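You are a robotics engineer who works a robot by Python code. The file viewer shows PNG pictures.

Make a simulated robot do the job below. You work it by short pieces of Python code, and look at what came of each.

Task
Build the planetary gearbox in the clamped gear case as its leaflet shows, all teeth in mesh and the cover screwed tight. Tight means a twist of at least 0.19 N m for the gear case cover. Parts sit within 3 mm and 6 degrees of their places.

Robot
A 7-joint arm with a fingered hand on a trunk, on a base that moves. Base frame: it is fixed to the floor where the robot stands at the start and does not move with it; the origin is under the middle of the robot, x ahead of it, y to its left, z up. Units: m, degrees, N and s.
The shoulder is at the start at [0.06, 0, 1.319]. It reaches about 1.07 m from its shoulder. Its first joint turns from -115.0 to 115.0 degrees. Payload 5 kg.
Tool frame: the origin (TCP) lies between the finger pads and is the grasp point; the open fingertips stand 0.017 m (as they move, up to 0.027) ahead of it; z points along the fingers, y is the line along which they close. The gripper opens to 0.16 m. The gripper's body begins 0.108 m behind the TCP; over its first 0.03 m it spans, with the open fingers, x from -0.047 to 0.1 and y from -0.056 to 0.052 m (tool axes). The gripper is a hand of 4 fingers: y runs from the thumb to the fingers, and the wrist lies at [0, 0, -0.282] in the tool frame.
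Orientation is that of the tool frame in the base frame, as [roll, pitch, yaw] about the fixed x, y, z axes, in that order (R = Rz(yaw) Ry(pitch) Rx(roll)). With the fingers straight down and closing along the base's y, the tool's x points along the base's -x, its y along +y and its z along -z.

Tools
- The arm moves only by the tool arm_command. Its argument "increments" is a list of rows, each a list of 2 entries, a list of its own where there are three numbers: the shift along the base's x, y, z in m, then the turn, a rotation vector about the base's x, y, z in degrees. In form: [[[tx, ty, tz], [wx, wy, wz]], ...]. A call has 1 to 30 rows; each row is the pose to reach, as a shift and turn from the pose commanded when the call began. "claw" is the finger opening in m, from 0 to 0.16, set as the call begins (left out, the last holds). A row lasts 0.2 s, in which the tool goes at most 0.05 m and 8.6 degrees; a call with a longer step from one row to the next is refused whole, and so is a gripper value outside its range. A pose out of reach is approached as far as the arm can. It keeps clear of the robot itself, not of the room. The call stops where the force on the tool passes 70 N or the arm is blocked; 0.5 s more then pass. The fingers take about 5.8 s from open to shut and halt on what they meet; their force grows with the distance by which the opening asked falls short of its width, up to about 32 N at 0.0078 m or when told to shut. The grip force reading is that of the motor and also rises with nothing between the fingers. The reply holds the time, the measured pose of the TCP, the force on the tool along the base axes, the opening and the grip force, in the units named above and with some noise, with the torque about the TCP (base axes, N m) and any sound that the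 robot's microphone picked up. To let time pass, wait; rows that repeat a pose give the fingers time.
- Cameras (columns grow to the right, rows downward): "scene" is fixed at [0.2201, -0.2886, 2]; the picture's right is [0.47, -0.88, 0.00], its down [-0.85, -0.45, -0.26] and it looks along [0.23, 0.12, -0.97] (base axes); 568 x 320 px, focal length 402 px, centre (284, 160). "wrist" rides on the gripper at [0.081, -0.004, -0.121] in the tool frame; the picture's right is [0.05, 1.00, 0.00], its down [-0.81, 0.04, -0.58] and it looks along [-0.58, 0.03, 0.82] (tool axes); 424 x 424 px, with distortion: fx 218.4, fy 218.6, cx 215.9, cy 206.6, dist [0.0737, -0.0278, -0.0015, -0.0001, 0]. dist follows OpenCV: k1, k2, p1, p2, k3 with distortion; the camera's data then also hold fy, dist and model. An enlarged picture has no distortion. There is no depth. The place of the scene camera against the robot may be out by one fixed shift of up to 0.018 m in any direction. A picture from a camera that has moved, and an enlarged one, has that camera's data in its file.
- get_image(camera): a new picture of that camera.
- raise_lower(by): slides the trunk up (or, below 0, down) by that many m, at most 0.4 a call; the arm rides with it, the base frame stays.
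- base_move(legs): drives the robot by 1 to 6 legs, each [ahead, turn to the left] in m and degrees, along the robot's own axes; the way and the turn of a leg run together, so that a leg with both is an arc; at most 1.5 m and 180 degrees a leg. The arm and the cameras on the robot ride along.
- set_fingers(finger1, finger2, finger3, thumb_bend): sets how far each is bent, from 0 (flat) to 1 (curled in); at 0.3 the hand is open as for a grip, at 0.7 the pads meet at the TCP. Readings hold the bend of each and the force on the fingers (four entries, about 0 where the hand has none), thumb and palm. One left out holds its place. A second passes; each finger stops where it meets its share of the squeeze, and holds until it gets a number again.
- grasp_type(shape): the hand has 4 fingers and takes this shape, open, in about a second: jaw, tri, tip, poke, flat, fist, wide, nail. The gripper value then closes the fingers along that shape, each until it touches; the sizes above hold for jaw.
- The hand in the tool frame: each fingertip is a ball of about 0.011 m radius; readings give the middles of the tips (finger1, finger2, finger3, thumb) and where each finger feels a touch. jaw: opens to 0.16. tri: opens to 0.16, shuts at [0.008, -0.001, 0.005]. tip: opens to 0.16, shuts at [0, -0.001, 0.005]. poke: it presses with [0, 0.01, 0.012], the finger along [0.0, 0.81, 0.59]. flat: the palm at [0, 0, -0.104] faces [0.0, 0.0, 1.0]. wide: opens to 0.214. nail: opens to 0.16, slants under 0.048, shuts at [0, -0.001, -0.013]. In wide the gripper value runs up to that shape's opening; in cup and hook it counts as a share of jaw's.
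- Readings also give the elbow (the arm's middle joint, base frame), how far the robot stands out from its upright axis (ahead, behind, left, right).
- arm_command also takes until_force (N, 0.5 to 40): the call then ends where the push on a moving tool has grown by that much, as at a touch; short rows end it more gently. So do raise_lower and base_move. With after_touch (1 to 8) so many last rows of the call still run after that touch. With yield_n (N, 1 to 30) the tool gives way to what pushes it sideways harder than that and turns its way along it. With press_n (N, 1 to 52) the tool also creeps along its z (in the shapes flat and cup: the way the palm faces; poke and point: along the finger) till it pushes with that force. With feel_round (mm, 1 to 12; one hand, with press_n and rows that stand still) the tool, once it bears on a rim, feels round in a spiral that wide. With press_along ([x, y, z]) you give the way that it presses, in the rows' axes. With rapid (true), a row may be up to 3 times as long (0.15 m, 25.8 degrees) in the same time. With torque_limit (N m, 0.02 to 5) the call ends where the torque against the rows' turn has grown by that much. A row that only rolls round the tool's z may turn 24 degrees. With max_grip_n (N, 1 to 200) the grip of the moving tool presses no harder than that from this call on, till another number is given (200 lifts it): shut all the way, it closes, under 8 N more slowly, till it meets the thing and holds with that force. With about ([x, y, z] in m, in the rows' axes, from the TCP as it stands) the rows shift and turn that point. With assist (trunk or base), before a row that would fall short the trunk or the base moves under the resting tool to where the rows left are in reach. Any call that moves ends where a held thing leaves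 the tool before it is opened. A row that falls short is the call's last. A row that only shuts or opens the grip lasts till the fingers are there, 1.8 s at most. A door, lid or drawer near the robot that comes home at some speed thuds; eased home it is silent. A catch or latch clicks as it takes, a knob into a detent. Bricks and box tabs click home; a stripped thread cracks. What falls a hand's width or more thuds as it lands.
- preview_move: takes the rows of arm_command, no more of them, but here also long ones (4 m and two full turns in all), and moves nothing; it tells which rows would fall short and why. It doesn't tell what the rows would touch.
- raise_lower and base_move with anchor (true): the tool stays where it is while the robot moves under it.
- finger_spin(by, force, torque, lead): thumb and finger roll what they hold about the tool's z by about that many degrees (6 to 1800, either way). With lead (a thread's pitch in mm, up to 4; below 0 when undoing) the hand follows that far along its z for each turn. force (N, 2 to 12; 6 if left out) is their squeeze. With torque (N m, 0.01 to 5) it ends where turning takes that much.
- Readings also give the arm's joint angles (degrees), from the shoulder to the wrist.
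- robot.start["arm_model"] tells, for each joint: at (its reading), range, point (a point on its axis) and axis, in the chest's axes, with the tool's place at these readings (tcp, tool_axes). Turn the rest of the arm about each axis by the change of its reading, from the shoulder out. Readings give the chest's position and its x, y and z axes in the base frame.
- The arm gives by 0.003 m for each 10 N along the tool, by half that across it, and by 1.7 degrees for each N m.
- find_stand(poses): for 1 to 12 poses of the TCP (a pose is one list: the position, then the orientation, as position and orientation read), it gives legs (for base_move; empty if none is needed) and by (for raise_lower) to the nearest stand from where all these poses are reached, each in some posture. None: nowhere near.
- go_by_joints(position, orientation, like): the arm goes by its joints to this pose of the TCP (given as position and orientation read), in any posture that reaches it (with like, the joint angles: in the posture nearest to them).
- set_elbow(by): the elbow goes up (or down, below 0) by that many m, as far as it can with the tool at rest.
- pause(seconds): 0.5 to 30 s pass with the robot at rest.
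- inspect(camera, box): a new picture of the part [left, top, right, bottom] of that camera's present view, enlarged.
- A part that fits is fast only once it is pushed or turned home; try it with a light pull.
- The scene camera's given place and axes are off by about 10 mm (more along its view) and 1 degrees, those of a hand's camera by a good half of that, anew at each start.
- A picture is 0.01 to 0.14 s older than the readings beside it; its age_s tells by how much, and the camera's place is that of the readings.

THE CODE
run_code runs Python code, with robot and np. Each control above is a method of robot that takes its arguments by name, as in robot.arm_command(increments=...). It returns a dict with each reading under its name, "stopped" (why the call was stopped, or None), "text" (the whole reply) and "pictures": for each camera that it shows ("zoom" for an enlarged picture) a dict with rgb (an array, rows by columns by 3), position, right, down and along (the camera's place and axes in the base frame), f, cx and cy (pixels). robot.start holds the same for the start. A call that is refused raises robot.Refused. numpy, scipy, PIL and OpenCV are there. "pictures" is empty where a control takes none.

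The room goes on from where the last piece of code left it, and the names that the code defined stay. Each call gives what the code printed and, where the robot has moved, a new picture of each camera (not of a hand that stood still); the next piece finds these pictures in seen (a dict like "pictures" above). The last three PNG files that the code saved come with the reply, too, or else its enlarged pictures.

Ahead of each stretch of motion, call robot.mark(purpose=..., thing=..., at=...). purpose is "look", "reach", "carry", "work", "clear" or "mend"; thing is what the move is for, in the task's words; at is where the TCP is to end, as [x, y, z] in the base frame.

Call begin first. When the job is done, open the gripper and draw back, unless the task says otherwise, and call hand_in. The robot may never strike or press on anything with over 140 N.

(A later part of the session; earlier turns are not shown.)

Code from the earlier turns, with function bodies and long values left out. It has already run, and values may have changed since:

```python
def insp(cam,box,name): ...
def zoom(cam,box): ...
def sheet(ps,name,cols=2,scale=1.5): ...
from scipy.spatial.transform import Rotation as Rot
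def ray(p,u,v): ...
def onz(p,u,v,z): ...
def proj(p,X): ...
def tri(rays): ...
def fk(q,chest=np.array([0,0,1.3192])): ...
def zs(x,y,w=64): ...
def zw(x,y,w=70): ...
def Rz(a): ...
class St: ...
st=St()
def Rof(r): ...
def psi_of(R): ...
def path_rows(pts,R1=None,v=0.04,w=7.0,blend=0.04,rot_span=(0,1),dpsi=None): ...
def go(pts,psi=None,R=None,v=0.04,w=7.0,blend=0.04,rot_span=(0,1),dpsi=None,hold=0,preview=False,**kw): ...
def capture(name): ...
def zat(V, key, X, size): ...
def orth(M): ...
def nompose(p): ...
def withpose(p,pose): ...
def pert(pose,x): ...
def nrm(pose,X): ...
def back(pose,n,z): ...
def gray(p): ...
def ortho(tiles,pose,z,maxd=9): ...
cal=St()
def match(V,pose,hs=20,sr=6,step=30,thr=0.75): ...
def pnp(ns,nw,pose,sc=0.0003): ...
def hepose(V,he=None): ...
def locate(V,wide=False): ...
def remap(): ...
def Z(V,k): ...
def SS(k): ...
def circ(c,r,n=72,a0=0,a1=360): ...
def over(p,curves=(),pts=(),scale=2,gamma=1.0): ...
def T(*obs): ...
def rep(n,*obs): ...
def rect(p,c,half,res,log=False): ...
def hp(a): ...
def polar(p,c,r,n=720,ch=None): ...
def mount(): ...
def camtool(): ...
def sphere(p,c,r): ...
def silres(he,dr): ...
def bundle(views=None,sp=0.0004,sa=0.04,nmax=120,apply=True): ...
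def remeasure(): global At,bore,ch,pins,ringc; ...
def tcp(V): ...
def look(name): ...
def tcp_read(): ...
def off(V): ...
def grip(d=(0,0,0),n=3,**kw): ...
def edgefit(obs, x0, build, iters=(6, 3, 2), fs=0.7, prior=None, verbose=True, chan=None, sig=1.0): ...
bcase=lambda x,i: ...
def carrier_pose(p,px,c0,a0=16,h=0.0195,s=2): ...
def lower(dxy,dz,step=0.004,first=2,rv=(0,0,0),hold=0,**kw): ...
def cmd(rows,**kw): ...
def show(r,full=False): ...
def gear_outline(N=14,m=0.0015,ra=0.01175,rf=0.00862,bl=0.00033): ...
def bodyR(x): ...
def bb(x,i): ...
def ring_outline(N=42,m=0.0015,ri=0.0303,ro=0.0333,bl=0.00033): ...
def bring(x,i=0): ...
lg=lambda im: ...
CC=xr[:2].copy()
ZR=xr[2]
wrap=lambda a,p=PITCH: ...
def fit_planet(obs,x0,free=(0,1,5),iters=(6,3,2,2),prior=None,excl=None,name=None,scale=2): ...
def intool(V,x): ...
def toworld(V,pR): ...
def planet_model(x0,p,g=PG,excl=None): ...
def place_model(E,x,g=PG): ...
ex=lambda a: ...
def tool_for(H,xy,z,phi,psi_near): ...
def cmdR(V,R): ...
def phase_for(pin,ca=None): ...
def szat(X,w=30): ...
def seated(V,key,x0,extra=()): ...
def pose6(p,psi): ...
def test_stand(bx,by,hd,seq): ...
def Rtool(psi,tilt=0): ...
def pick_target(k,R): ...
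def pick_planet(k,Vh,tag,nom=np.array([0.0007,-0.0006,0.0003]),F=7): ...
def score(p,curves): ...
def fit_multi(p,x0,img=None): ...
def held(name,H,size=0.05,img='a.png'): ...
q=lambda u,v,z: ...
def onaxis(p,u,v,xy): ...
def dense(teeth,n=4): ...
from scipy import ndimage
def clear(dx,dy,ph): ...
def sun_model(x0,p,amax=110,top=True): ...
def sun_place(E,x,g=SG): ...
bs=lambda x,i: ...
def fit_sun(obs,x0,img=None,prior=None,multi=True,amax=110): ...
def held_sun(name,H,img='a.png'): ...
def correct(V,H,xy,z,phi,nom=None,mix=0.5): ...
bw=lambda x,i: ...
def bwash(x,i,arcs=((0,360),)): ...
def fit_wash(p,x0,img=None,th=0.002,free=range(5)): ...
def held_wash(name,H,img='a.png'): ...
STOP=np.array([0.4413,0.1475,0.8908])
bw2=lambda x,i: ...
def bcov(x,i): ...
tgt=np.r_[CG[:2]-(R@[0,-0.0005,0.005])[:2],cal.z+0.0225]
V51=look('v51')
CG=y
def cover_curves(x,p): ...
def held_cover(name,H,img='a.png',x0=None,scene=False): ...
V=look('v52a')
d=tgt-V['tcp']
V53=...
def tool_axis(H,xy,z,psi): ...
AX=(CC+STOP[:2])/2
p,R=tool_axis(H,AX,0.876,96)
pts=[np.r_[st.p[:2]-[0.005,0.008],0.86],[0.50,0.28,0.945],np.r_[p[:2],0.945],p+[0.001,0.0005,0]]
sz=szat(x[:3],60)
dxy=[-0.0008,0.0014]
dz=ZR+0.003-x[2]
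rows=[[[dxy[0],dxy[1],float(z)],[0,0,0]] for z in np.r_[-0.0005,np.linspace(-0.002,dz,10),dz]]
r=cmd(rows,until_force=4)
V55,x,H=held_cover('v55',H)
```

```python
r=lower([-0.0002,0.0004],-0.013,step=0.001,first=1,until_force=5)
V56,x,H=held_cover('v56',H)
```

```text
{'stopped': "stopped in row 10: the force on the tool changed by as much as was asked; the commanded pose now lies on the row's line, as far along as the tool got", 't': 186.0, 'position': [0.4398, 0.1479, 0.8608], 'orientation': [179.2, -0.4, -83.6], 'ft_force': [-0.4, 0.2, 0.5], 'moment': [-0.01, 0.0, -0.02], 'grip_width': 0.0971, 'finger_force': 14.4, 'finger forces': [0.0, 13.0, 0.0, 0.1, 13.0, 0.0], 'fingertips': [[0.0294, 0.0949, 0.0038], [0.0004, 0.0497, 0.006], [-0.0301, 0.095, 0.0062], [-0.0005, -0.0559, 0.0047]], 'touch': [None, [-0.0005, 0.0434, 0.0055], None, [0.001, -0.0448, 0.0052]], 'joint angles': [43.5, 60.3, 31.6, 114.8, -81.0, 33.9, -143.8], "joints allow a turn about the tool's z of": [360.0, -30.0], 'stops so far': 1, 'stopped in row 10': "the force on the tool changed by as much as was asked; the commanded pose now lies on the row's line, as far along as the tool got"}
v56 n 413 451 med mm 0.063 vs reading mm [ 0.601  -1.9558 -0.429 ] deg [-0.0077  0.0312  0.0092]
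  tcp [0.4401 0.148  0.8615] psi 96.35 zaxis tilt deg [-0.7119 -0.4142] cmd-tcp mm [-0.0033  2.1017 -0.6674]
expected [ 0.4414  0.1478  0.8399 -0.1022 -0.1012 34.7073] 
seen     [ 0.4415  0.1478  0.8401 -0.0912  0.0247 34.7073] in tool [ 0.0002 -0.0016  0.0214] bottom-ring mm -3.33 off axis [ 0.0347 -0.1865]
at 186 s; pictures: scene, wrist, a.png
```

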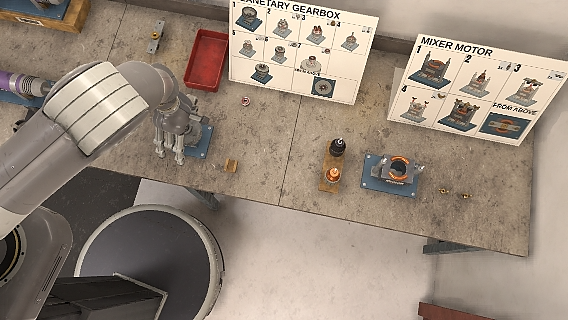

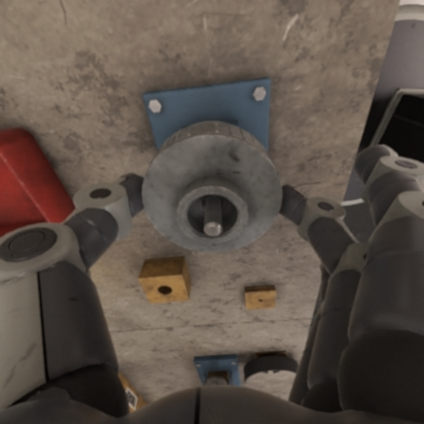

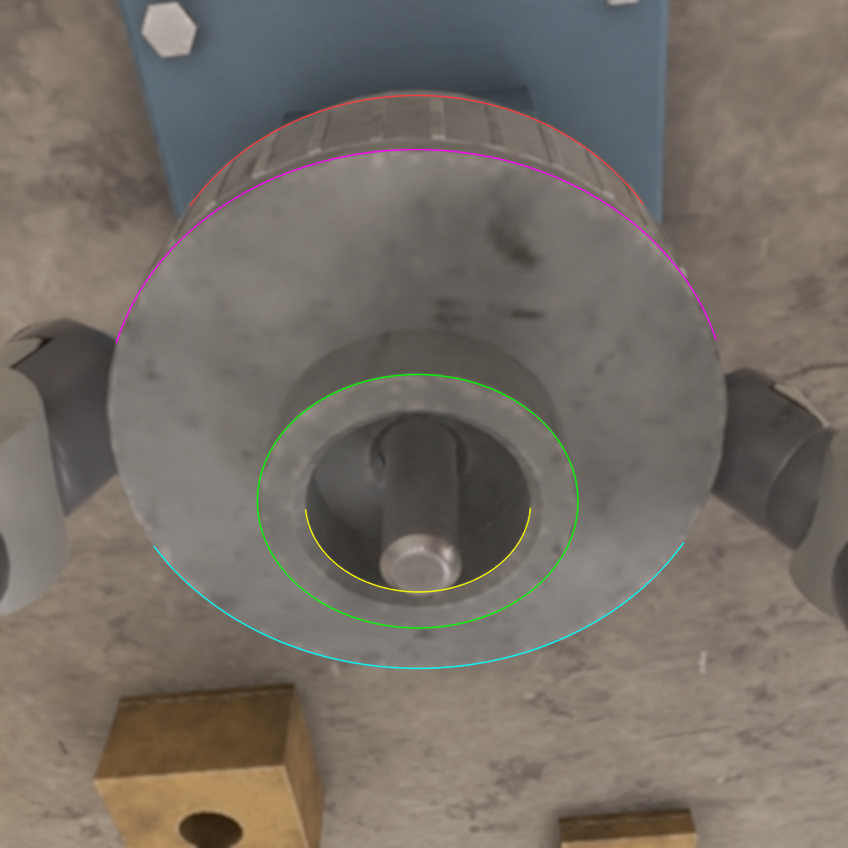

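```python
robot.mark(purpose='work',thing='gear case cover',at=[float(CC[0]),float(CC[1]),float(st.p[2]-0.004)])
ECC=np.array([0.0007,-0.0012,0.0])
def screw(total,step,**kw):
    ab=st.R@ECC;ab[2]=0
    n=int(np.ceil(abs(total)/step));angs=np.linspace(0,total,n+1)[1:]
    rows=[[[0,0,0],[0,0,float(a)]] for a in angs]
    psi0=psi_of(Rof(st.last));p0=st.p.copy();R0=st.R.copy()
    r=robot.arm_command(increments=rows,about=[float(a) for a in ab],**kw);st.last=r
    a=total if not r['stopped'] else total/2+wrap(psi_of(Rof(r))-psi0-total/2,360)
    st.R=Rz(a)@R0;st.p=p0+ab-Rz(a)@ab
    if 'press_n' in kw: st.p[2]=r['position'][2]
    print('turned',a);show(r);return r
r=screw(-128,8,press_n=4,torque_limit=0.16,max_grip_n=7)
V57,x,H=held_cover('v57',H)
```

```text
turned -128
{'stopped': None, 't': 189.6, 'position': [0.4416, 0.1484, 0.862], 'orientation': [179.2, -0.3, 148.3], 'ft_force': [0.5, -2.4, 1.3], 'moment': [-0.01, 0.02, 0.05], 'grip_width': 0.098, 'finger_force': 7.0, 'finger forces': [0.0, 6.5, 0.1, 0.0, 8.1, 0.0], 'fingertips': [[0.0294, 0.0949, 0.0038], [-0.0003, 0.0516, 0.0059], [-0.0301, 0.095, 0.0062], [0.0003, -0.0561, 0.0041]], 'touch': [None, [0.0004, 0.0425, 0.0064], None, [-0.0007, -0.0451, 0.0048]], 'joint angles': [30.0, 55.0, 15.7, 114.9, -52.5, 18.8, -29.7], "joints allow a turn about the tool's z of": [310.0, -150.0], 'stops so far': 1}
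v57 n 211 221 med mm 0.046 vs reading mm [ 0.9916  1.4677 -0.1937] deg [ 0.0203 -0.0175  0.0454]
  tcp [0.4422 0.1494 0.8606] psi -31.78 zaxis tilt deg [0.1485 0.8219] cmd-tcp mm [0.4366 0.7382 1.3579]
expected [  0.4412   0.1485   0.8392   0.0818   0.0218 -93.4245] 
seen     [  0.4412   0.1482   0.8395   0.1857   0.0713 -93.4245] in tool [ 0.0001 -0.0019  0.0211] bottom-ring mm -3.86 off axis [-0.2335  0.2214]
at 190 s; pictures: scene, wrist, a.png
```

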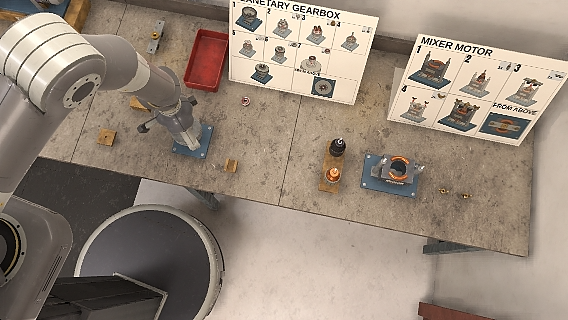

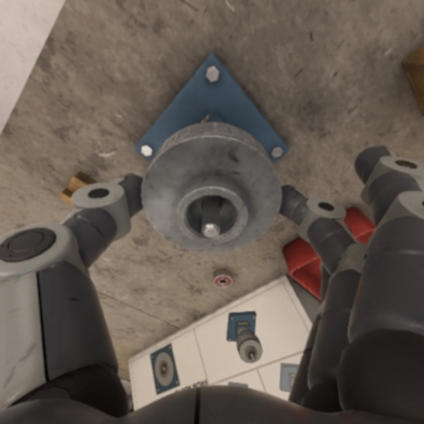

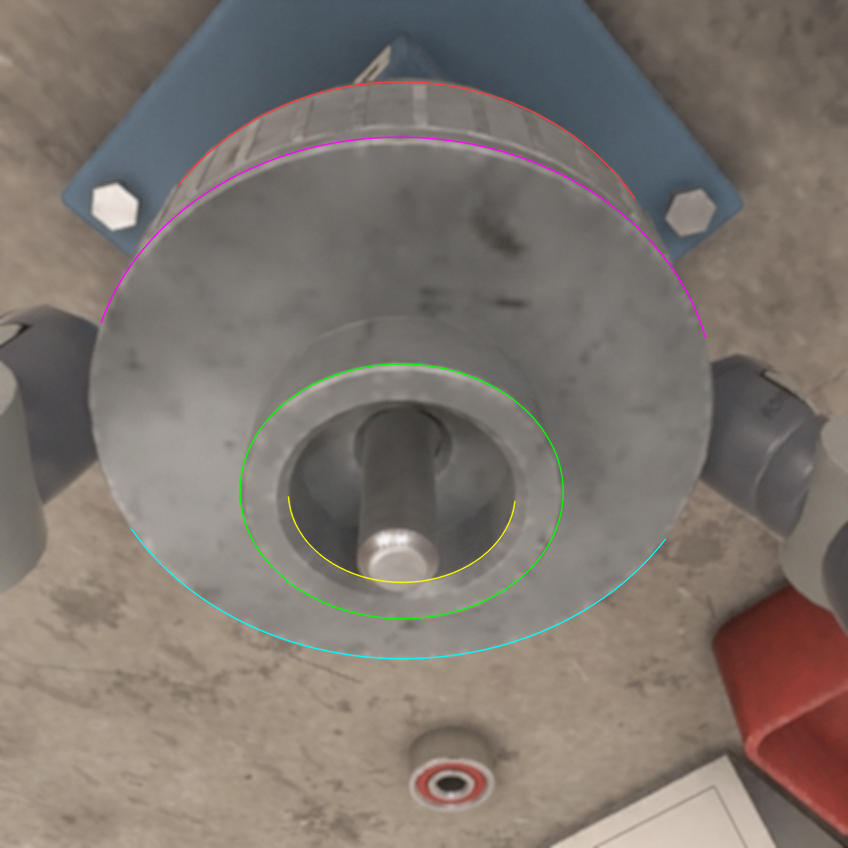

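```python
zat(V57,'bearing',[0.632,0.062,0.765],0.05)
print(robot.preview_move(increments=[[[0,0,0],[0,0,-a]] for a in (80,160,232)])['text'])
r=screw(-232,8,press_n=4,torque_limit=0.16)
V58,x,H=held_cover('v58',H)
```

```text
every row is in reach
fingertips at the last pose, as now bent (base frame): [[0.351, 0.109, 0.857], [0.392, 0.144, 0.854], [0.345, 0.169, 0.856], [0.498, 0.156, 0.855]]
turned -232
{'stopped': None, 't': 195.8, 'position': [0.4398, 0.1486, 0.86], 'orientation': [179.4, -0.2, -83.7], 'ft_force': [-0.2, -0.1, 0.7], 'moment': [0.0, 0.02, 0.07], 'grip_width': 0.0985, 'finger_force': 7.1, 'finger forces': [0.0, 7.1, 0.0, 0.0, 7.6, 0.0], 'fingertips': [[0.0294, 0.0949, 0.0038], [-0.0003, 0.0516, 0.0059], [-0.0301, 0.095, 0.0062], [-0.0004, -0.0547, 0.0041]], 'touch': [None, [-0.0003, 0.0435, 0.006], None, [-0.0003, -0.045, 0.0052]], 'joint angles': [-4.1, 56.6, -21.0, 114.7, 51.9, 23.5, 111.1], "joints allow a turn about the tool's z of": [80.0, -360.0], 'stops so far': 1}
v58 n 406 450 med mm 0.062 vs reading mm [ 0.7225 -0.5664 -0.3033] deg [0.0289 0.0341 0.0408]
  tcp [0.4402 0.148  0.8595] psi 96.24 zaxis tilt deg [-0.601  -0.2897] cmd-tcp mm [-0.1168  2.1235  0.4642]
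expected [ 0.4419  0.148   0.8384 -0.071  -0.0355 34.5955] 
seen     [ 0.4415  0.1478  0.8386 -0.0874 -0.0054 34.5955] in tool [ 0.0002 -0.0014  0.0209] bottom-ring mm -4.78 off axis [ 0.0461 -0.1924]
at 196 s; pictures: scene, wrist, a.png
```

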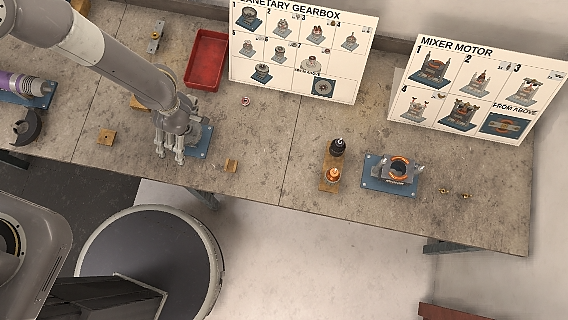

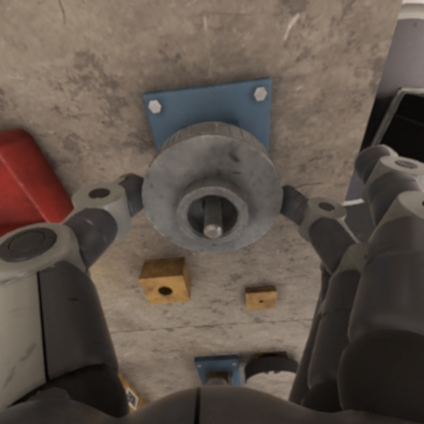

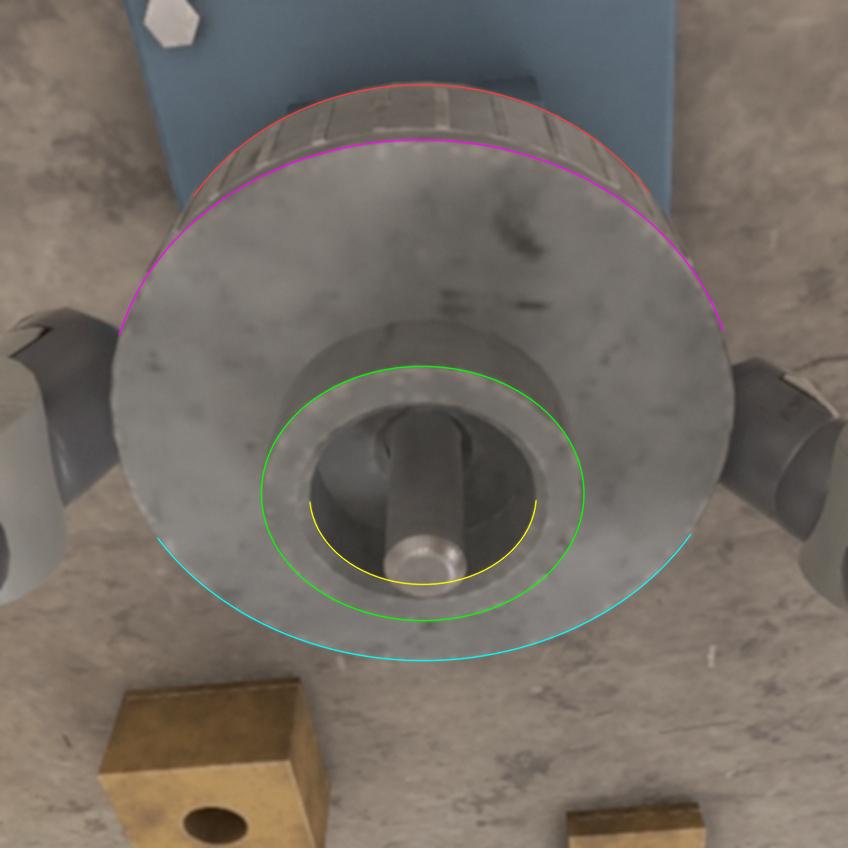

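```python
r=screw(-56,8,press_n=4,torque_limit=0.14)
TURN=416
print(r['text'])
```

```text
turned -56
{'stopped': None, 't': 197.6, 'position': [0.4415, 0.1502, 0.859], 'orientation': [179.4, -0.1, -139.7], 'ft_force': [0.9, -1.5, 2.9], 'moment': [-0.03, -0.03, 0.03], 'grip_width': 0.0984, 'finger_force': 6.7, 'finger forces': [0.0, 6.8, 0.0, 0.0, 8.0, 0.0], 'fingertips': [[0.0294, 0.0949, 0.0038], [-0.0003, 0.0516, 0.0059], [-0.0301, 0.095, 0.0062], [-0.0004, -0.0547, 0.0041]], 'touch': [None, [-0.0002, 0.0437, 0.0061], None, [-0.0004, -0.0455, 0.005]], 'joint angles': [-14.1, 61.2, -32.7, 114.5, 65.0, 34.9, 153.4], "joints allow a turn about the tool's z of": [30.0, -360.0], 'stops so far': 1}
t: 197.6
position: [0.4415, 0.1502, 0.859]
orientation: [179.4, -0.1, -139.7]
ft_force: [0.9, -1.5, 2.9]
moment: [-0.03, -0.03, 0.03]
grip_width: 0.0984
finger_force: 6.7
shape: tip
bend: [0.27, 0.5, 0.27, 0.43]
finger forces: [0.0, 6.8, 0.0, 0.0, 8.0, 0.0]
fingertips: [[0.0294, 0.0949, 0.0038], [-0.0003, 0.0516, 0.0059], [-0.0301, 0.095, 0.0062], [-0.0004, -0.0547, 0.0041]]
touch: [-, [-0.0002, 0.0437, 0.0061], -, [-0.0004, -0.0455, 0.005]]
joint angles: [-14.1, 61.2, -32.7, 114.5, 65.0, 34.9, 153.4]
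elbow: [0.3311, 0.3218, 1.4775]
joints allow a turn about the tool's z of: [30.0, -360.0]
trunk travel left (down, up): [-0.93, 0.06]
robot x, y, heading: [-0.0668, 0.1996, 7.6]
stands out: [0.56, 0.302, 0.345, 0.345]
chest position: [-0.0663, 0.2008, 1.3201]
chest axes: [[0.9914, 0.1309, 0.0], [-0.1309, 0.9914, -0.0002], [0.0, 0.0002, 1.0]]
stops so far: 1
at 198 s; pictures: scene, wrist
```

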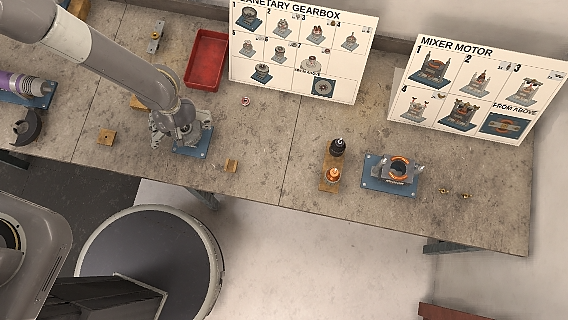

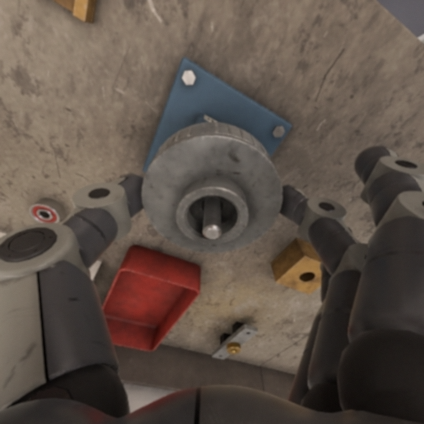

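```python
def rollback(total=360,step=20):
    ax=-st.R[:,2];angs=list(np.linspace(0,total,int(np.ceil(total/step))+1)[1:])
    angs=[angs[0]*0.4]+angs[:-1]+[total-0.3*step,total,total]
    rows=[[[0,0,0],[0,0,0]]]*3+[[[0,0,0],[float(c) for c in ax*a]] for a in angs]
    r=cmd(rows,claw=0.11);show(r);return r
V59,x,H=held_cover('v59',H,img='b.png')
r=rollback()
V60,x2,H2=held_cover('v60',None,x0=x)
```

```text
v59 n 248 293 med mm 0.061 vs reading mm [-0.0205  0.2031  0.4505] deg [0.1515 0.0819 0.1346]
  tcp [0.4407 0.149  0.8591] psi 40.43 zaxis tilt deg [-0.5219  0.5044] cmd-tcp mm [ 0.4774  1.9306 -0.1134]
expected [  0.4412   0.1479   0.8382   0.1165   0.0139 -21.2112] 
seen     [  0.4414   0.1478   0.8382  -0.1547   0.0836 -21.2112] in tool [ 0.0002 -0.0016  0.0209] bottom-ring mm -5.16 off axis [-0.0644 -0.208 ]
{'stopped': None, 't': 204.2, 'position': [0.4409, 0.151, 0.8584], 'orientation': [179.2, -0.2, -139.4], 'ft_force': [0.1, 0.2, 0.2], 'moment': [0.0, 0.01, 0.02], 'grip_width': 0.1087, 'finger_force': 0.0, 'finger forces': [0.1, 0.1, 0.1, 0.0, 0.0, 0.0], 'fingertips': [[0.0296, 0.1238, -0.0152], [0.0003, 0.0649, 0.0057], [-0.0307, 0.1248, -0.0149], [0.0005, -0.0688, 0.0044]], 'joint angles': [36.5, 57.6, 23.4, 114.4, -68.0, 25.5, -93.1], "joints allow a turn about the tool's z of": [360.0, -80.0], 'stops so far': 1}
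v60 n 292 345 med mm 0.063 vs reading mm [ 0.1799 -0.9226  0.9022] deg [-0.0258  0.0927  0.0369]
  tcp [0.44   0.1498 0.8581] psi 40.51 zaxis tilt deg [-0.6244  0.5324] cmd-tcp mm [1.1683 1.1126 0.9076]
expected [  0.4414   0.1478   0.8382  -0.1547   0.0836 -21.2112] 
seen     [  0.4413   0.1477   0.8383  -0.1245   0.0901 -21.2112] in tool [ 0.0003 -0.0027  0.0197] bottom-ring mm -5.05 off axis [-0.0998 -0.2209]
at 204 s; pictures: scene, wrist, b.png, a.png
```

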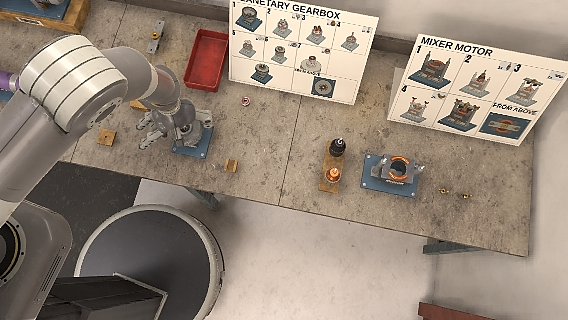

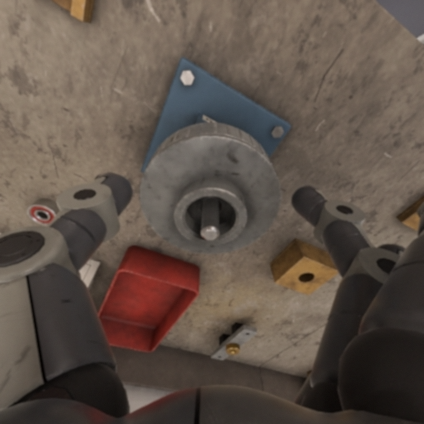

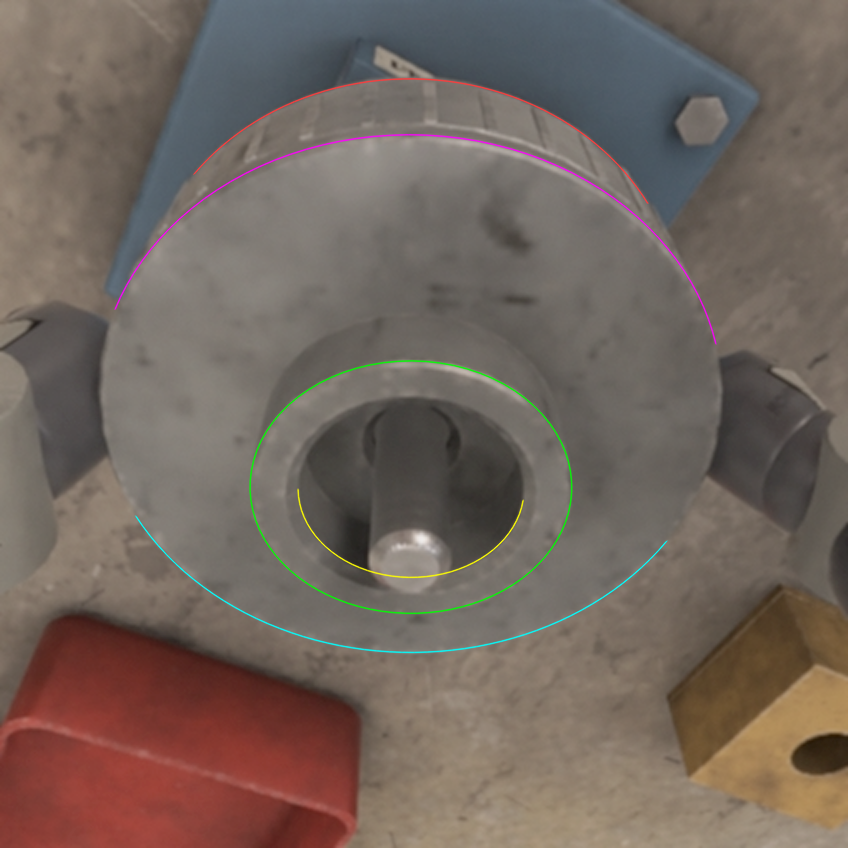

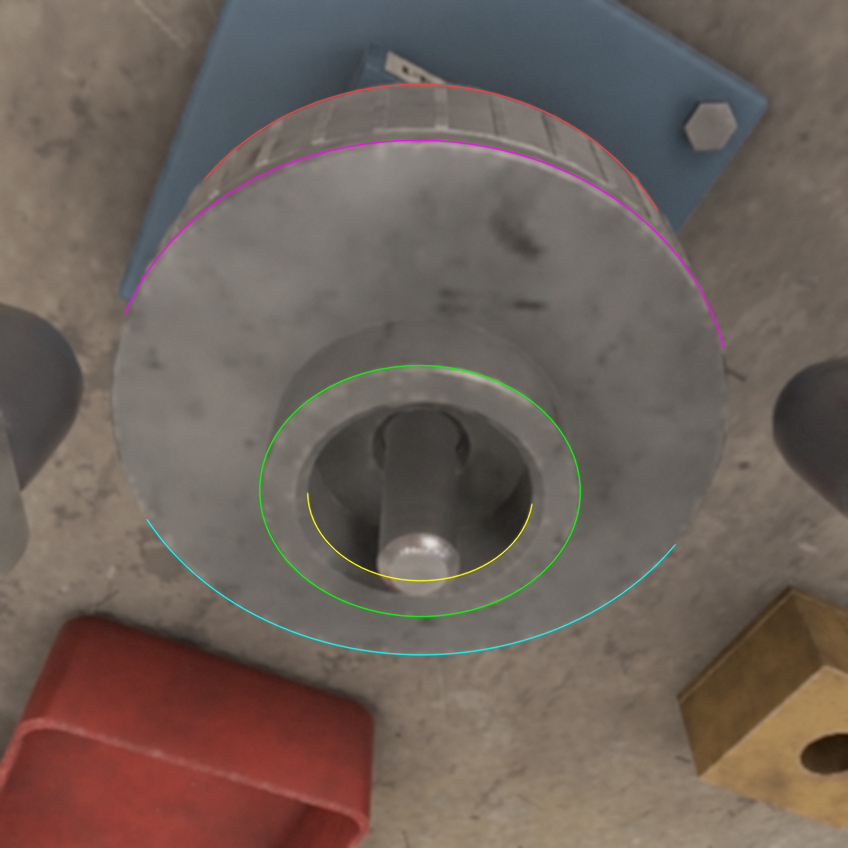

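```python
r=grip([0.0006,-0.0008,0],n=4,claw=0.0,max_grip_n=5.5)
r=screw(-180,6,press_n=2,torque_limit=0.16)
V61,x,H=held_cover('v61',None,x0=x2-[0,0,0.0005,0,0,0])
```

```text
{'stopped': None, 't': 205.5, 'position': [0.4409, 0.1499, 0.8586], 'orientation': [179.2, 0.0, -139.8], 'ft_force': [-1.1, 1.6, -0.5], 'mean force': [-0.31, 0.08, 0.1], 'moment': [0.04, 0.04, 0.01], 'grip_width': 0.0884, 'finger_force': 0.1, 'finger forces': [0.0, 1.2, 0.0, 0.1, 0.0, 0.0], 'fingertips': [[0.0296, 0.1238, -0.0152], [0.0001, 0.0521, 0.0064], [-0.0307, 0.1248, -0.0149], [0.0002, -0.0585, 0.0035]], 'touch': [None, [0.0006, 0.0425, 0.0057], None, None], 'joint angles': [36.6, 57.7, 23.3, 114.4, -67.8, 25.5, -93.0], "joints allow a turn about the tool's z of": [360.0, -80.0], 'stops so far': 1}
turned -180
{'stopped': None, 't': 211.9, 'position': [0.4413, 0.1464, 0.8565], 'orientation': [179.5, -0.4, 40.5], 'ft_force': [-0.9, 0.4, 0.7], 'moment': [0.03, 0.02, 0.04], 'grip_width': 0.0831, 'finger_force': 6.2, 'finger forces': [0.1, 5.2, 0.0, 0.0, 5.3, 0.0], 'fingertips': [[0.0295, 0.0978, 0.0031], [0.0003, 0.0504, 0.006], [-0.0299, 0.0981, 0.0034], [0.0002, -0.0567, 0.0033]], 'touch': [None, [-0.0003, 0.0422, 0.006], None, [0.0003, -0.0457, 0.0038]], 'joint angles': [13.4, 54.0, -2.2, 115.1, 6.6, 12.0, 29.8], "joints allow a turn about the tool's z of": [210.0, -260.0], 'stops so far': 1}
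v61 n 93 107 med mm 0.033 vs reading mm [ 1.4659  0.8362 -0.5629] deg [-0.1114  0.0157  0.1724]
  tcp [0.4428 0.1469 0.8565] psi -139.38 zaxis tilt deg [ 0.6092 -0.1991] cmd-tcp mm [-0.605   0.4329 -0.0126]
expected [  0.4413   0.1477   0.8378  -0.1245   0.0901 -21.2112] 
seen     [  0.4416   0.1482   0.8375   0.0596  -0.1025 -21.2112] in tool [-0.0002 -0.002   0.019 ] bottom-ring mm -5.87 off axis [0.1443 0.2455]
at 212 s; pictures: scene, wrist, a.png
```

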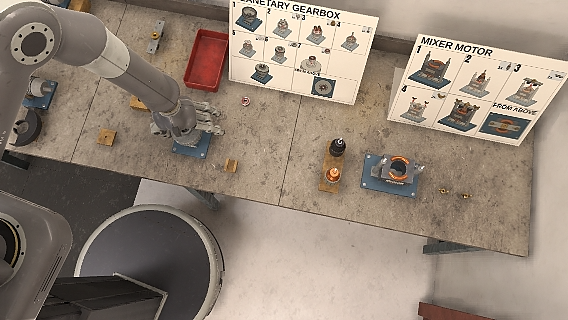

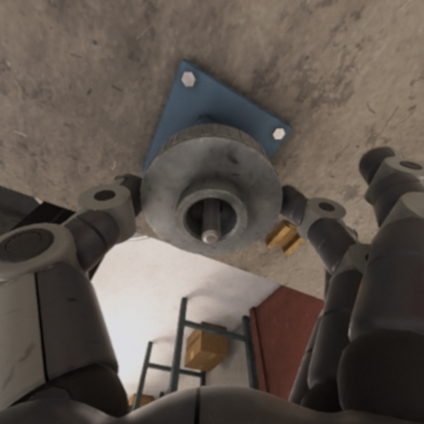

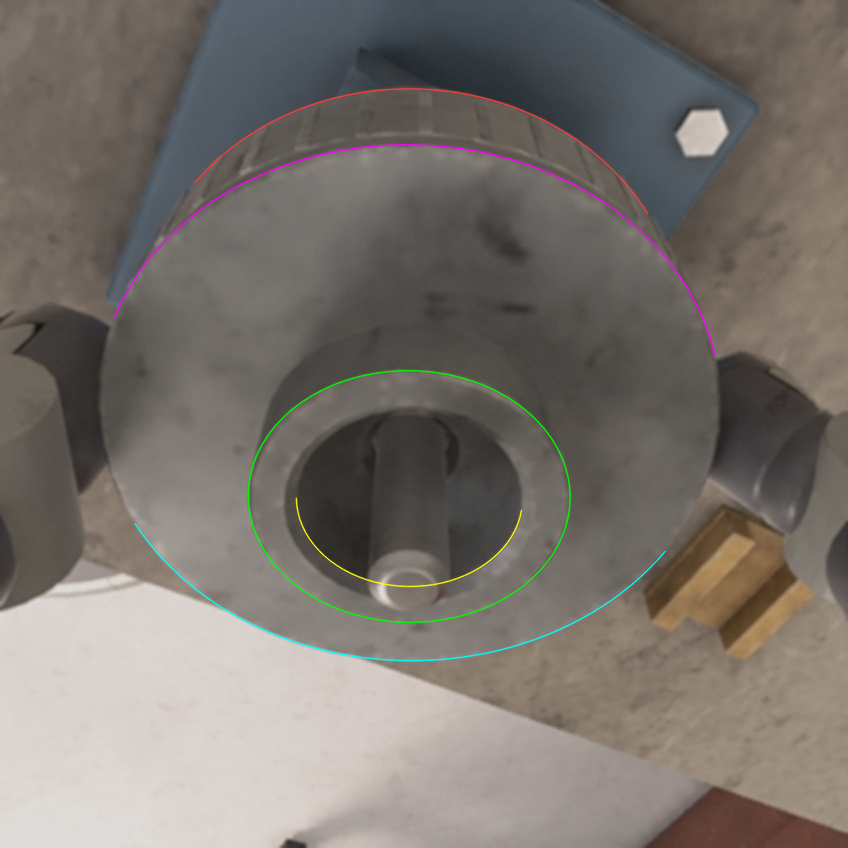

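```python
r=screw(-180,6,press_n=2,torque_limit=0.12)
V62,x,H=held_cover('v62',None,x0=x-[0,0,0.0005,0,0,0])
```

```text
turned -180
{'stopped': None, 't': 218.3, 'position': [0.441, 0.1496, 0.8555], 'orientation': [179.3, -0.1, -139.6], 'ft_force': [-1.2, 1.3, 2.6], 'moment': [0.01, 0.01, 0.02], 'grip_width': 0.0825, 'finger_force': 4.6, 'finger forces': [0.0, 5.9, 0.0, 0.0, 4.4, 0.1], 'fingertips': [[0.0295, 0.0978, 0.0031], [0.0003, 0.0504, 0.006], [-0.0299, 0.0981, 0.0034], [0.0002, -0.0567, 0.0033]], 'touch': [None, [0.0004, 0.0427, 0.0062], None, [0.0005, -0.0453, 0.0042]], 'joint angles': [-16.4, 63.3, -35.3, 114.2, 67.6, 37.7, 151.0], "joints allow a turn about the tool's z of": [30.0, -360.0], 'stops so far': 1}
v62 n 249 288 med mm 0.059 vs reading mm [-0.3663 -1.0891 -0.2492] deg [0.0039 0.0046 0.1839]
  tcp [0.4405 0.1487 0.8555] psi 40.31 zaxis tilt deg [-0.5116  0.432 ] cmd-tcp mm [1.2835 1.3976 0.0484]
expected [  0.4416   0.1482   0.837    0.0596  -0.1025 -21.2112] 
seen     [  0.4414   0.1477   0.8368  -0.1931   0.0067 -21.2112] in tool [-0.0001 -0.0015  0.0186] bottom-ring mm -6.57 off axis [-0.0433 -0.2407]
at 218 s; pictures: scene, wrist, a.png
```

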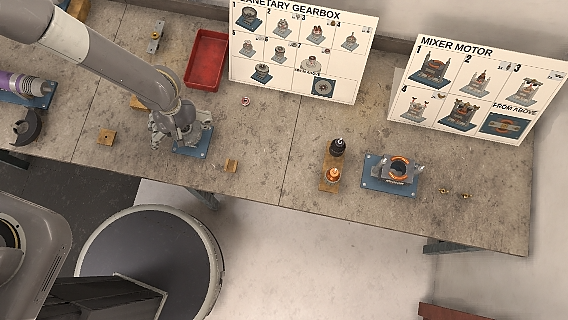

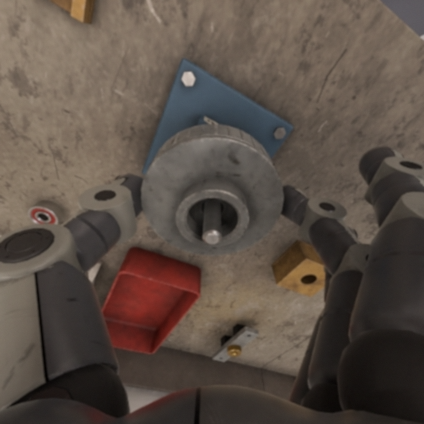

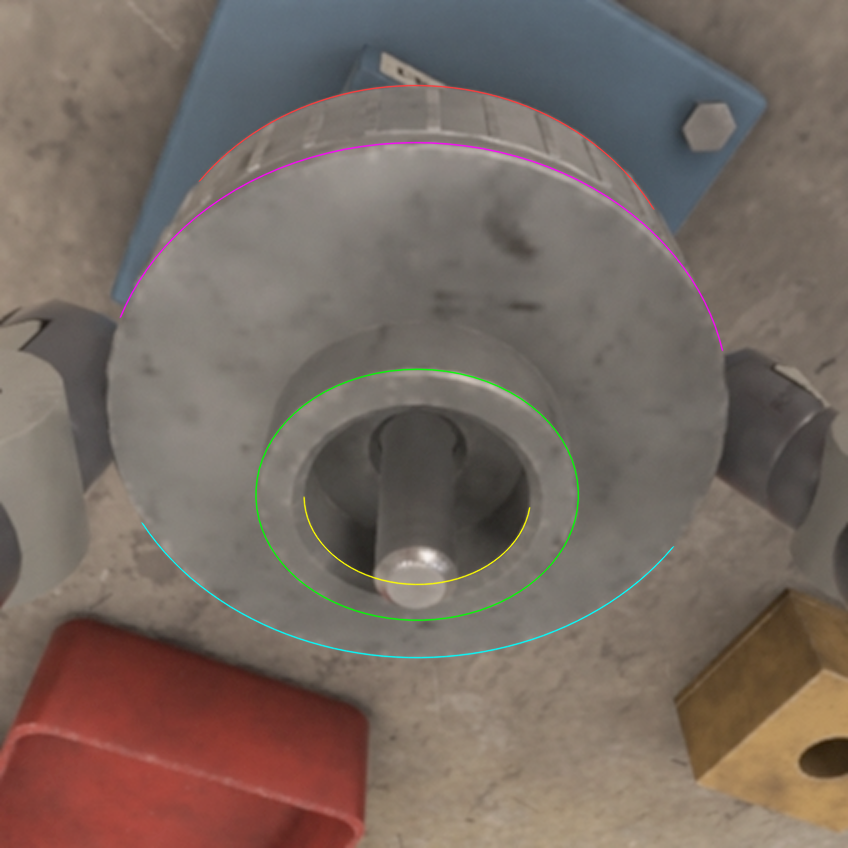

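```python
r=rollback()
V63,x2,H2=held_cover('v63',None,x0=x,img=None)
d=V63['R']@np.array([H2[0][0]-0.0,H2[0][1]+0.0018,0]);d[2]=0.001
r=grip(d,n=6,claw=0.0,max_grip_n=5.5)
r=screw(-180,6,press_n=2,torque_limit=0.15)
V64,x,H=held_cover('v64',None,x0=x2-[0,0,0.0005,0,0,0])
```

```text
{'stopped': None, 't': 224.6, 'position': [0.441, 0.1497, 0.8537], 'orientation': [179.3, -0.4, -139.2], 'ft_force': [-0.4, 0.1, -0.1], 'moment': [-0.01, 0.0, 0.0], 'grip_width': 0.1096, 'finger_force': 0.1, 'finger forces': [0.0, 0.1, 0.0, 0.0, 0.0, 0.0], 'fingertips': [[0.03, 0.1236, -0.0147], [-0.0008, 0.0654, 0.0064], [-0.0305, 0.1237, -0.0139], [0.0004, -0.0681, 0.0046]], 'joint angles': [33.4, 57.3, 20.1, 113.9, -62.8, 23.3, -95.9], "joints allow a turn about the tool's z of": [360.0, -80.0], 'stops so far': 1}
v63 n 278 333 med mm 0.064 vs reading mm [ 0.526  -0.7809  0.5537] deg [0.0561 0.0434 0.1121]
  tcp [0.4408 0.1488 0.8542] psi 40.74 zaxis tilt deg [-0.7955  0.2583] cmd-tcp mm [0.9108 1.3209 1.2965]
expected [  0.4414   0.1477   0.8368  -0.1931   0.0067 -21.2112] 
seen     [  0.4414   0.1478   0.8367  -0.1657   0.0614 -21.2112] in tool [ 0.0001 -0.0013  0.0175] bottom-ring mm -6.67 off axis [-0.0483 -0.183 ]
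{'stopped': None, 't': 226.2, 'position': [0.4425, 0.1488, 0.8544], 'orientation': [179.4, -0.5, -139.5], 'ft_force': [0.6, -0.5, 0.2], 'mean force': [0.04, 0.15, 0.15], 'moment': [0.02, 0.0, 0.0], 'grip_width': 0.0851, 'finger_force': 5.3, 'finger forces': [0.0, 1.0, 0.0, 0.1, 1.6, 0.1], 'fingertips': [[0.03, 0.1236, -0.0147], [0.0, 0.0529, 0.0057], [-0.0305, 0.1237, -0.0139], [0.0001, -0.0552, 0.004]], 'touch': [None, [-0.0001, 0.0434, 0.0058], None, [-0.0003, -0.0436, 0.0048]], 'joint angles': [33.5, 57.2, 20.1, 113.9, -62.7, 23.3, -95.8], "joints allow a turn about the tool's z of": [360.0, -80.0], 'stops so far': 1}
turned -180
{'stopped': None, 't': 232.5, 'position': [0.4415, 0.1464, 0.8547], 'orientation': [179.3, -0.6, 40.5], 'ft_force': [-2.8, -0.6, 0.4], 'moment': [-0.01, 0.03, 0.01], 'grip_width': 0.0831, 'finger_force': 5.9, 'finger forces': [0.0, 4.9, 0.0, 0.0, 5.2, 0.0], 'fingertips': [[0.0298, 0.0985, 0.0027], [-0.0005, 0.0504, 0.0059], [-0.0298, 0.0976, 0.0044], [0.0001, -0.0552, 0.004]], 'touch': [None, [0.0008, 0.0423, 0.0061], None, [0.0001, -0.045, 0.0036]], 'joint angles': [11.8, 54.4, -4.0, 115.2, 15.3, 11.7, 22.1], "joints allow a turn about the tool's z of": [210.0, -260.0], 'stops so far': 1}
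v64 n 89 103 med mm 0.024 vs reading mm [1.409  0.5084 0.8701] deg [ 0.0666 -0.0057  0.2532]
  tcp [0.4424 0.1469 0.8543] psi -139.41 zaxis tilt deg [ 0.8139 -0.2205] cmd-tcp mm [-0.5568  0.774   0.4374]
expected [  0.4414   0.1478   0.8362  -0.1657   0.0614 -21.2112] 
seen     [  0.4415   0.1482   0.836    0.1188  -0.0598 -21.2112] in tool [ 0.     -0.0018  0.0183] bottom-ring mm -7.41 off axis [0.0603 0.274 ]
at 233 s; pictures: scene, wrist, a.png
```

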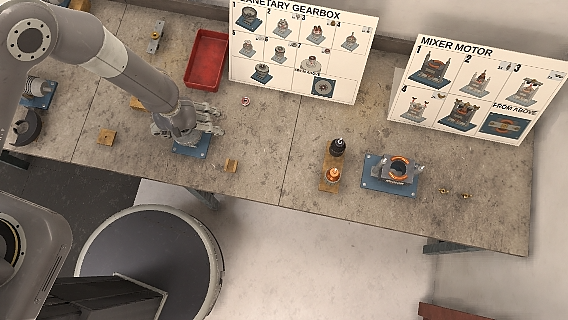

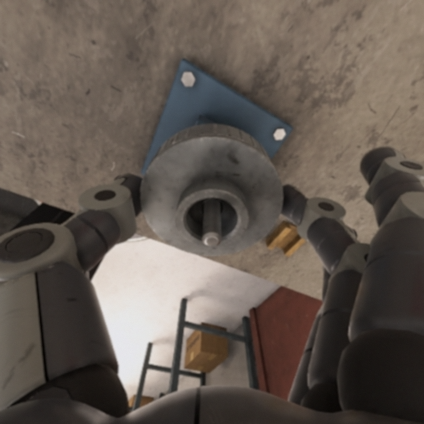

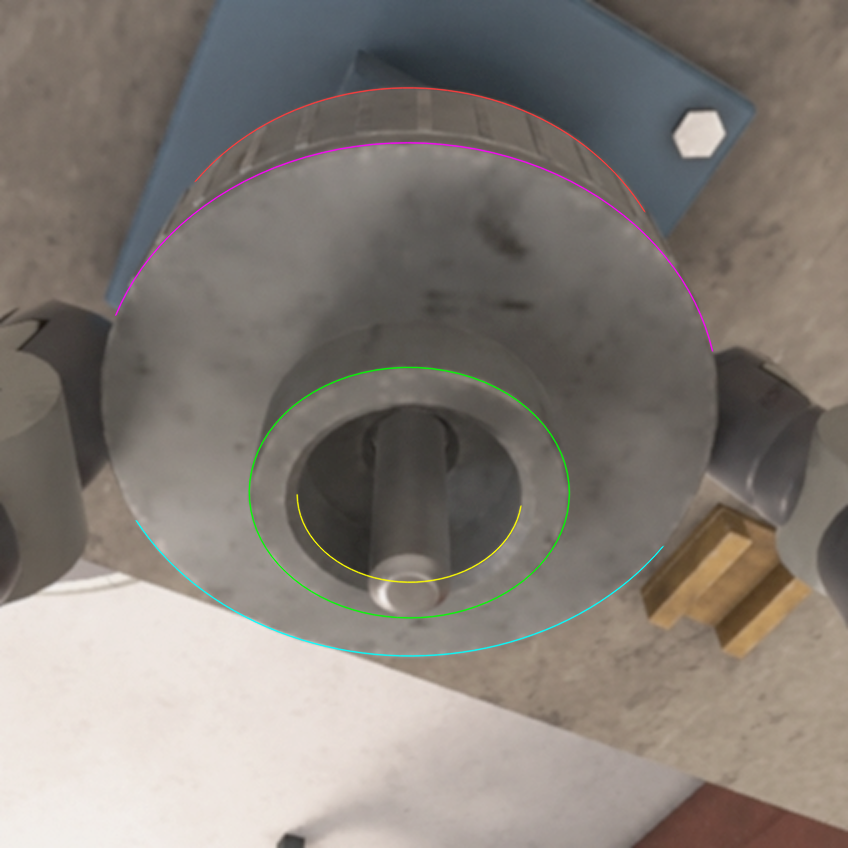

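```python
r=screw(-180,6,press_n=2,torque_limit=0.12)
V65,x,H=held_cover('v65',None,x0=x-[0,0,0.0005,0,0,0])
```

```text
turned -115.20000000000005
{'stopped': 'stopped in row 21: the torque grew by the amount asked; the commanded pose is now the measured one', 't': 237.1, 'position': [0.4411, 0.1484, 0.8533], 'orientation': [179.1, -0.2, -74.7], 'ft_force': [0.6, -1.5, 0.3], 'moment': [-0.04, -0.01, -0.26], 'grip_width': 0.0832, 'finger_force': 5.6, 'finger forces': [0.0, 4.9, 0.0, 0.0, 5.4, 0.1], 'fingertips': [[0.0298, 0.0985, 0.0027], [-0.0005, 0.0504, 0.0059], [-0.0298, 0.0976, 0.0044], [0.0001, -0.0552, 0.004]], 'touch': [None, [0.0001, 0.0428, 0.0066], None, [0.0003, -0.0448, 0.0037]], 'joint angles': [-8.7, 59.3, -26.1, 114.2, 59.5, 27.7, 94.9], "joints allow a turn about the tool's z of": [90.0, -360.0], 'stops so far': 1, 'stopped in row 21': 'the torque grew by the amount asked; the commanded pose is now the measured one'}
v65 n 322 366 med mm 0.061 vs reading mm [ 0.3457 -1.1406  1.5666] deg [0.0467 0.0127 0.1285]
  tcp [0.4401 0.1476 0.8536] psi 105.26 zaxis tilt deg [-0.6946 -0.3785] cmd-tcp mm [ 0.1239  1.8234 -0.2771]
expected [  0.4415   0.1482   0.8355   0.1188  -0.0598 -21.2112] 
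seen     [  0.4415   0.1478   0.8356  -0.0201  -0.0044 -21.2112] in tool [ 0.     -0.0016  0.018 ] bottom-ring mm -7.80 off axis [ 0.076  -0.1328]
at 237 s; pictures: scene, wrist, a.png
```

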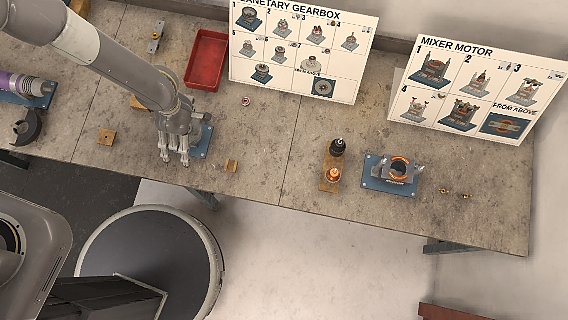

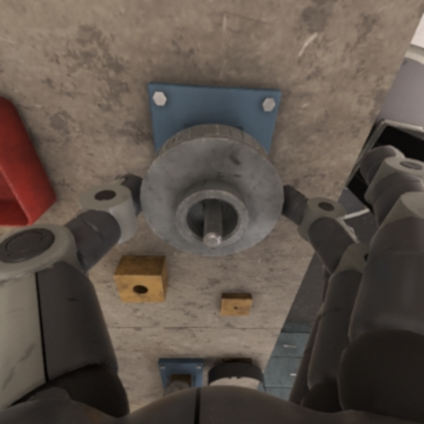

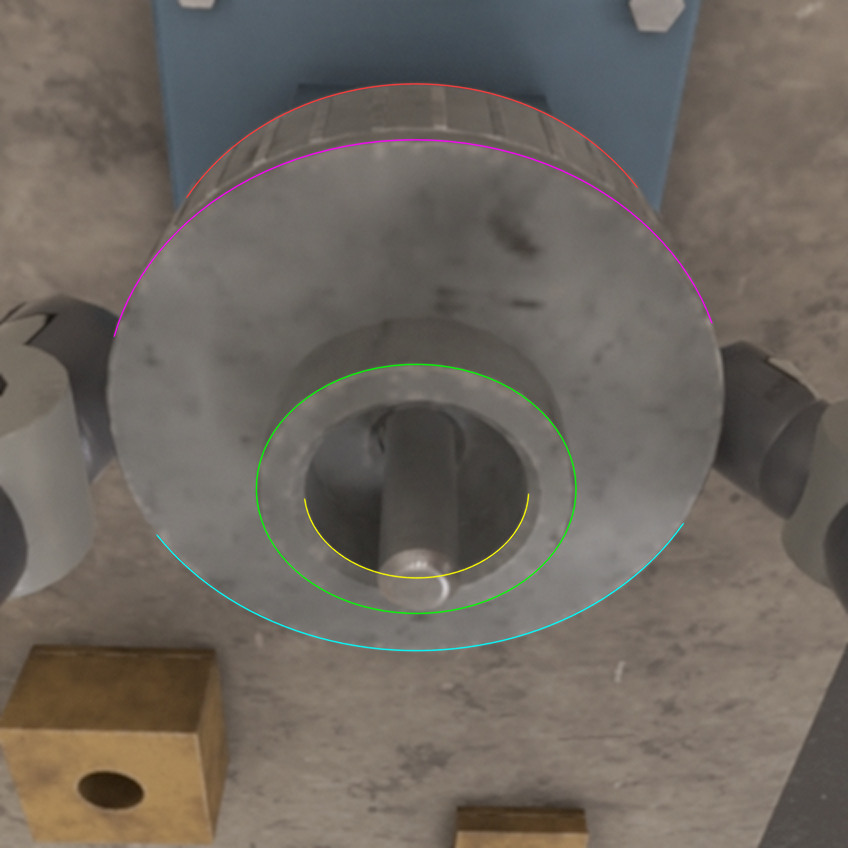

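```python
def cover_polar(V,x):
    p=Z(V,'C');c=x[:3]+[0,0,CG[4]-cal.z]
    A=np.array([polar(p,c,r_,n=1440) for r_ in np.arange(0.024,0.043,0.0003)])
    A=np.log(A+5);return ndimage.gaussian_filter(A,(1,2),mode='wrap')-ndimage.gaussian_filter1d(ndimage.gaussian_filter1d(A,1,axis=0,mode='wrap'),25,axis=1,mode='wrap')
def cover_turn(Va,xa,Vb,xb):
    a,b=cover_polar(Va,xa),cover_polar(Vb,xb)
    for A,V,xx in((a,Va,xa),(b,Vb,xb)):
        o=V['pose'][1]-xx[:3];az=np.degrees(np.arctan2(o[1],o[0]));A*=(np.abs(wrap(np.arange(1440)/4-az,360))<70)
    c=np.fft.irfft((np.conj(np.fft.rfft(a))*np.fft.rfft(b)).sum(0));k=c.argmax();d=0.5*(c[k-1]-c[(k+1)%1440])/(c[k-1]+c[(k+1)%1440]-2*c[k])
    return wrap((k+d)/4,360)
x65=x.copy()
print('cover turned',cover_turn(V64,x65+[0,0.0004,0.0004,0,0,0],V65,x65),'hand',wrap(psi_of(V65['R'])-psi_of(V64['R']),360))
def nudge(a,n=3,hold=2,**kw):
    rows=[[[0,0,0],[0,0,float(t)]] for t in list(np.linspace(0,a,n+1)[1:])+[a]*hold]
    r=cmd(rows,**kw);show(r);return r
r=nudge(-2.5,max_grip_n=9)
V66,x,H=held_cover('v66',None,x0=x,img=None)
print('cover turned',cover_turn(V65,x65,V66,x),'hand',wrap(psi_of(V66['R'])-psi_of(V65['R']),360))
```

```text
cover turned -116.4447302930057 hand -115.32708054521453
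{'stopped': None, 't': 238.2, 'position': [0.4414, 0.1484, 0.8516], 'orientation': [179.1, 0.0, -76.2], 'ft_force': [-0.7, 0.9, 0.1], 'mean force': [-0.6, -0.02, -0.04], 'moment': [0.01, 0.12, 0.32], 'grip_width': 0.0979, 'finger_force': 9.1, 'finger forces': [0.0, 8.7, 0.0, 0.0, 8.3, 0.0], 'fingertips': [[0.0296, 0.0949, 0.0044], [-0.0004, 0.0501, 0.0054], [-0.03, 0.0955, 0.0046], [0.0003, -0.0563, 0.0046]], 'touch': [None, [-0.0001, 0.0421, 0.0056], None, [0.0002, -0.0455, 0.0056]], 'joint angles': [-9.1, 59.5, -26.5, 114.1, 59.6, 28.3, 96.3], "joints allow a turn about the tool's z of": [90.0, -360.0], 'stops so far': 1}
v66 n 330 373 med mm 0.060 vs reading mm [ 0.1595 -1.0212 -0.408 ] deg [-0.0492  0.0473 -0.2052]
  tcp [0.4399 0.1475 0.8529] psi 103.71 zaxis tilt deg [-0.8743 -0.3427] cmd-tcp mm [0.3887 1.8644 0.4007]
expected [  0.4415   0.1478   0.8356  -0.0201  -0.0044 -21.2112] 
seen     [  0.4415   0.1478   0.8356   0.0154  -0.049  -21.2112] in tool [ 0.     -0.002   0.0172] bottom-ring mm -7.75 off axis [ 0.0928 -0.1237]
cover turned -0.11814005672931671 hand -1.550033196934919
at 238 s; pictures: scene, wrist, 744_zoom.png, 745_zoom.png, 747_zoom.png
```

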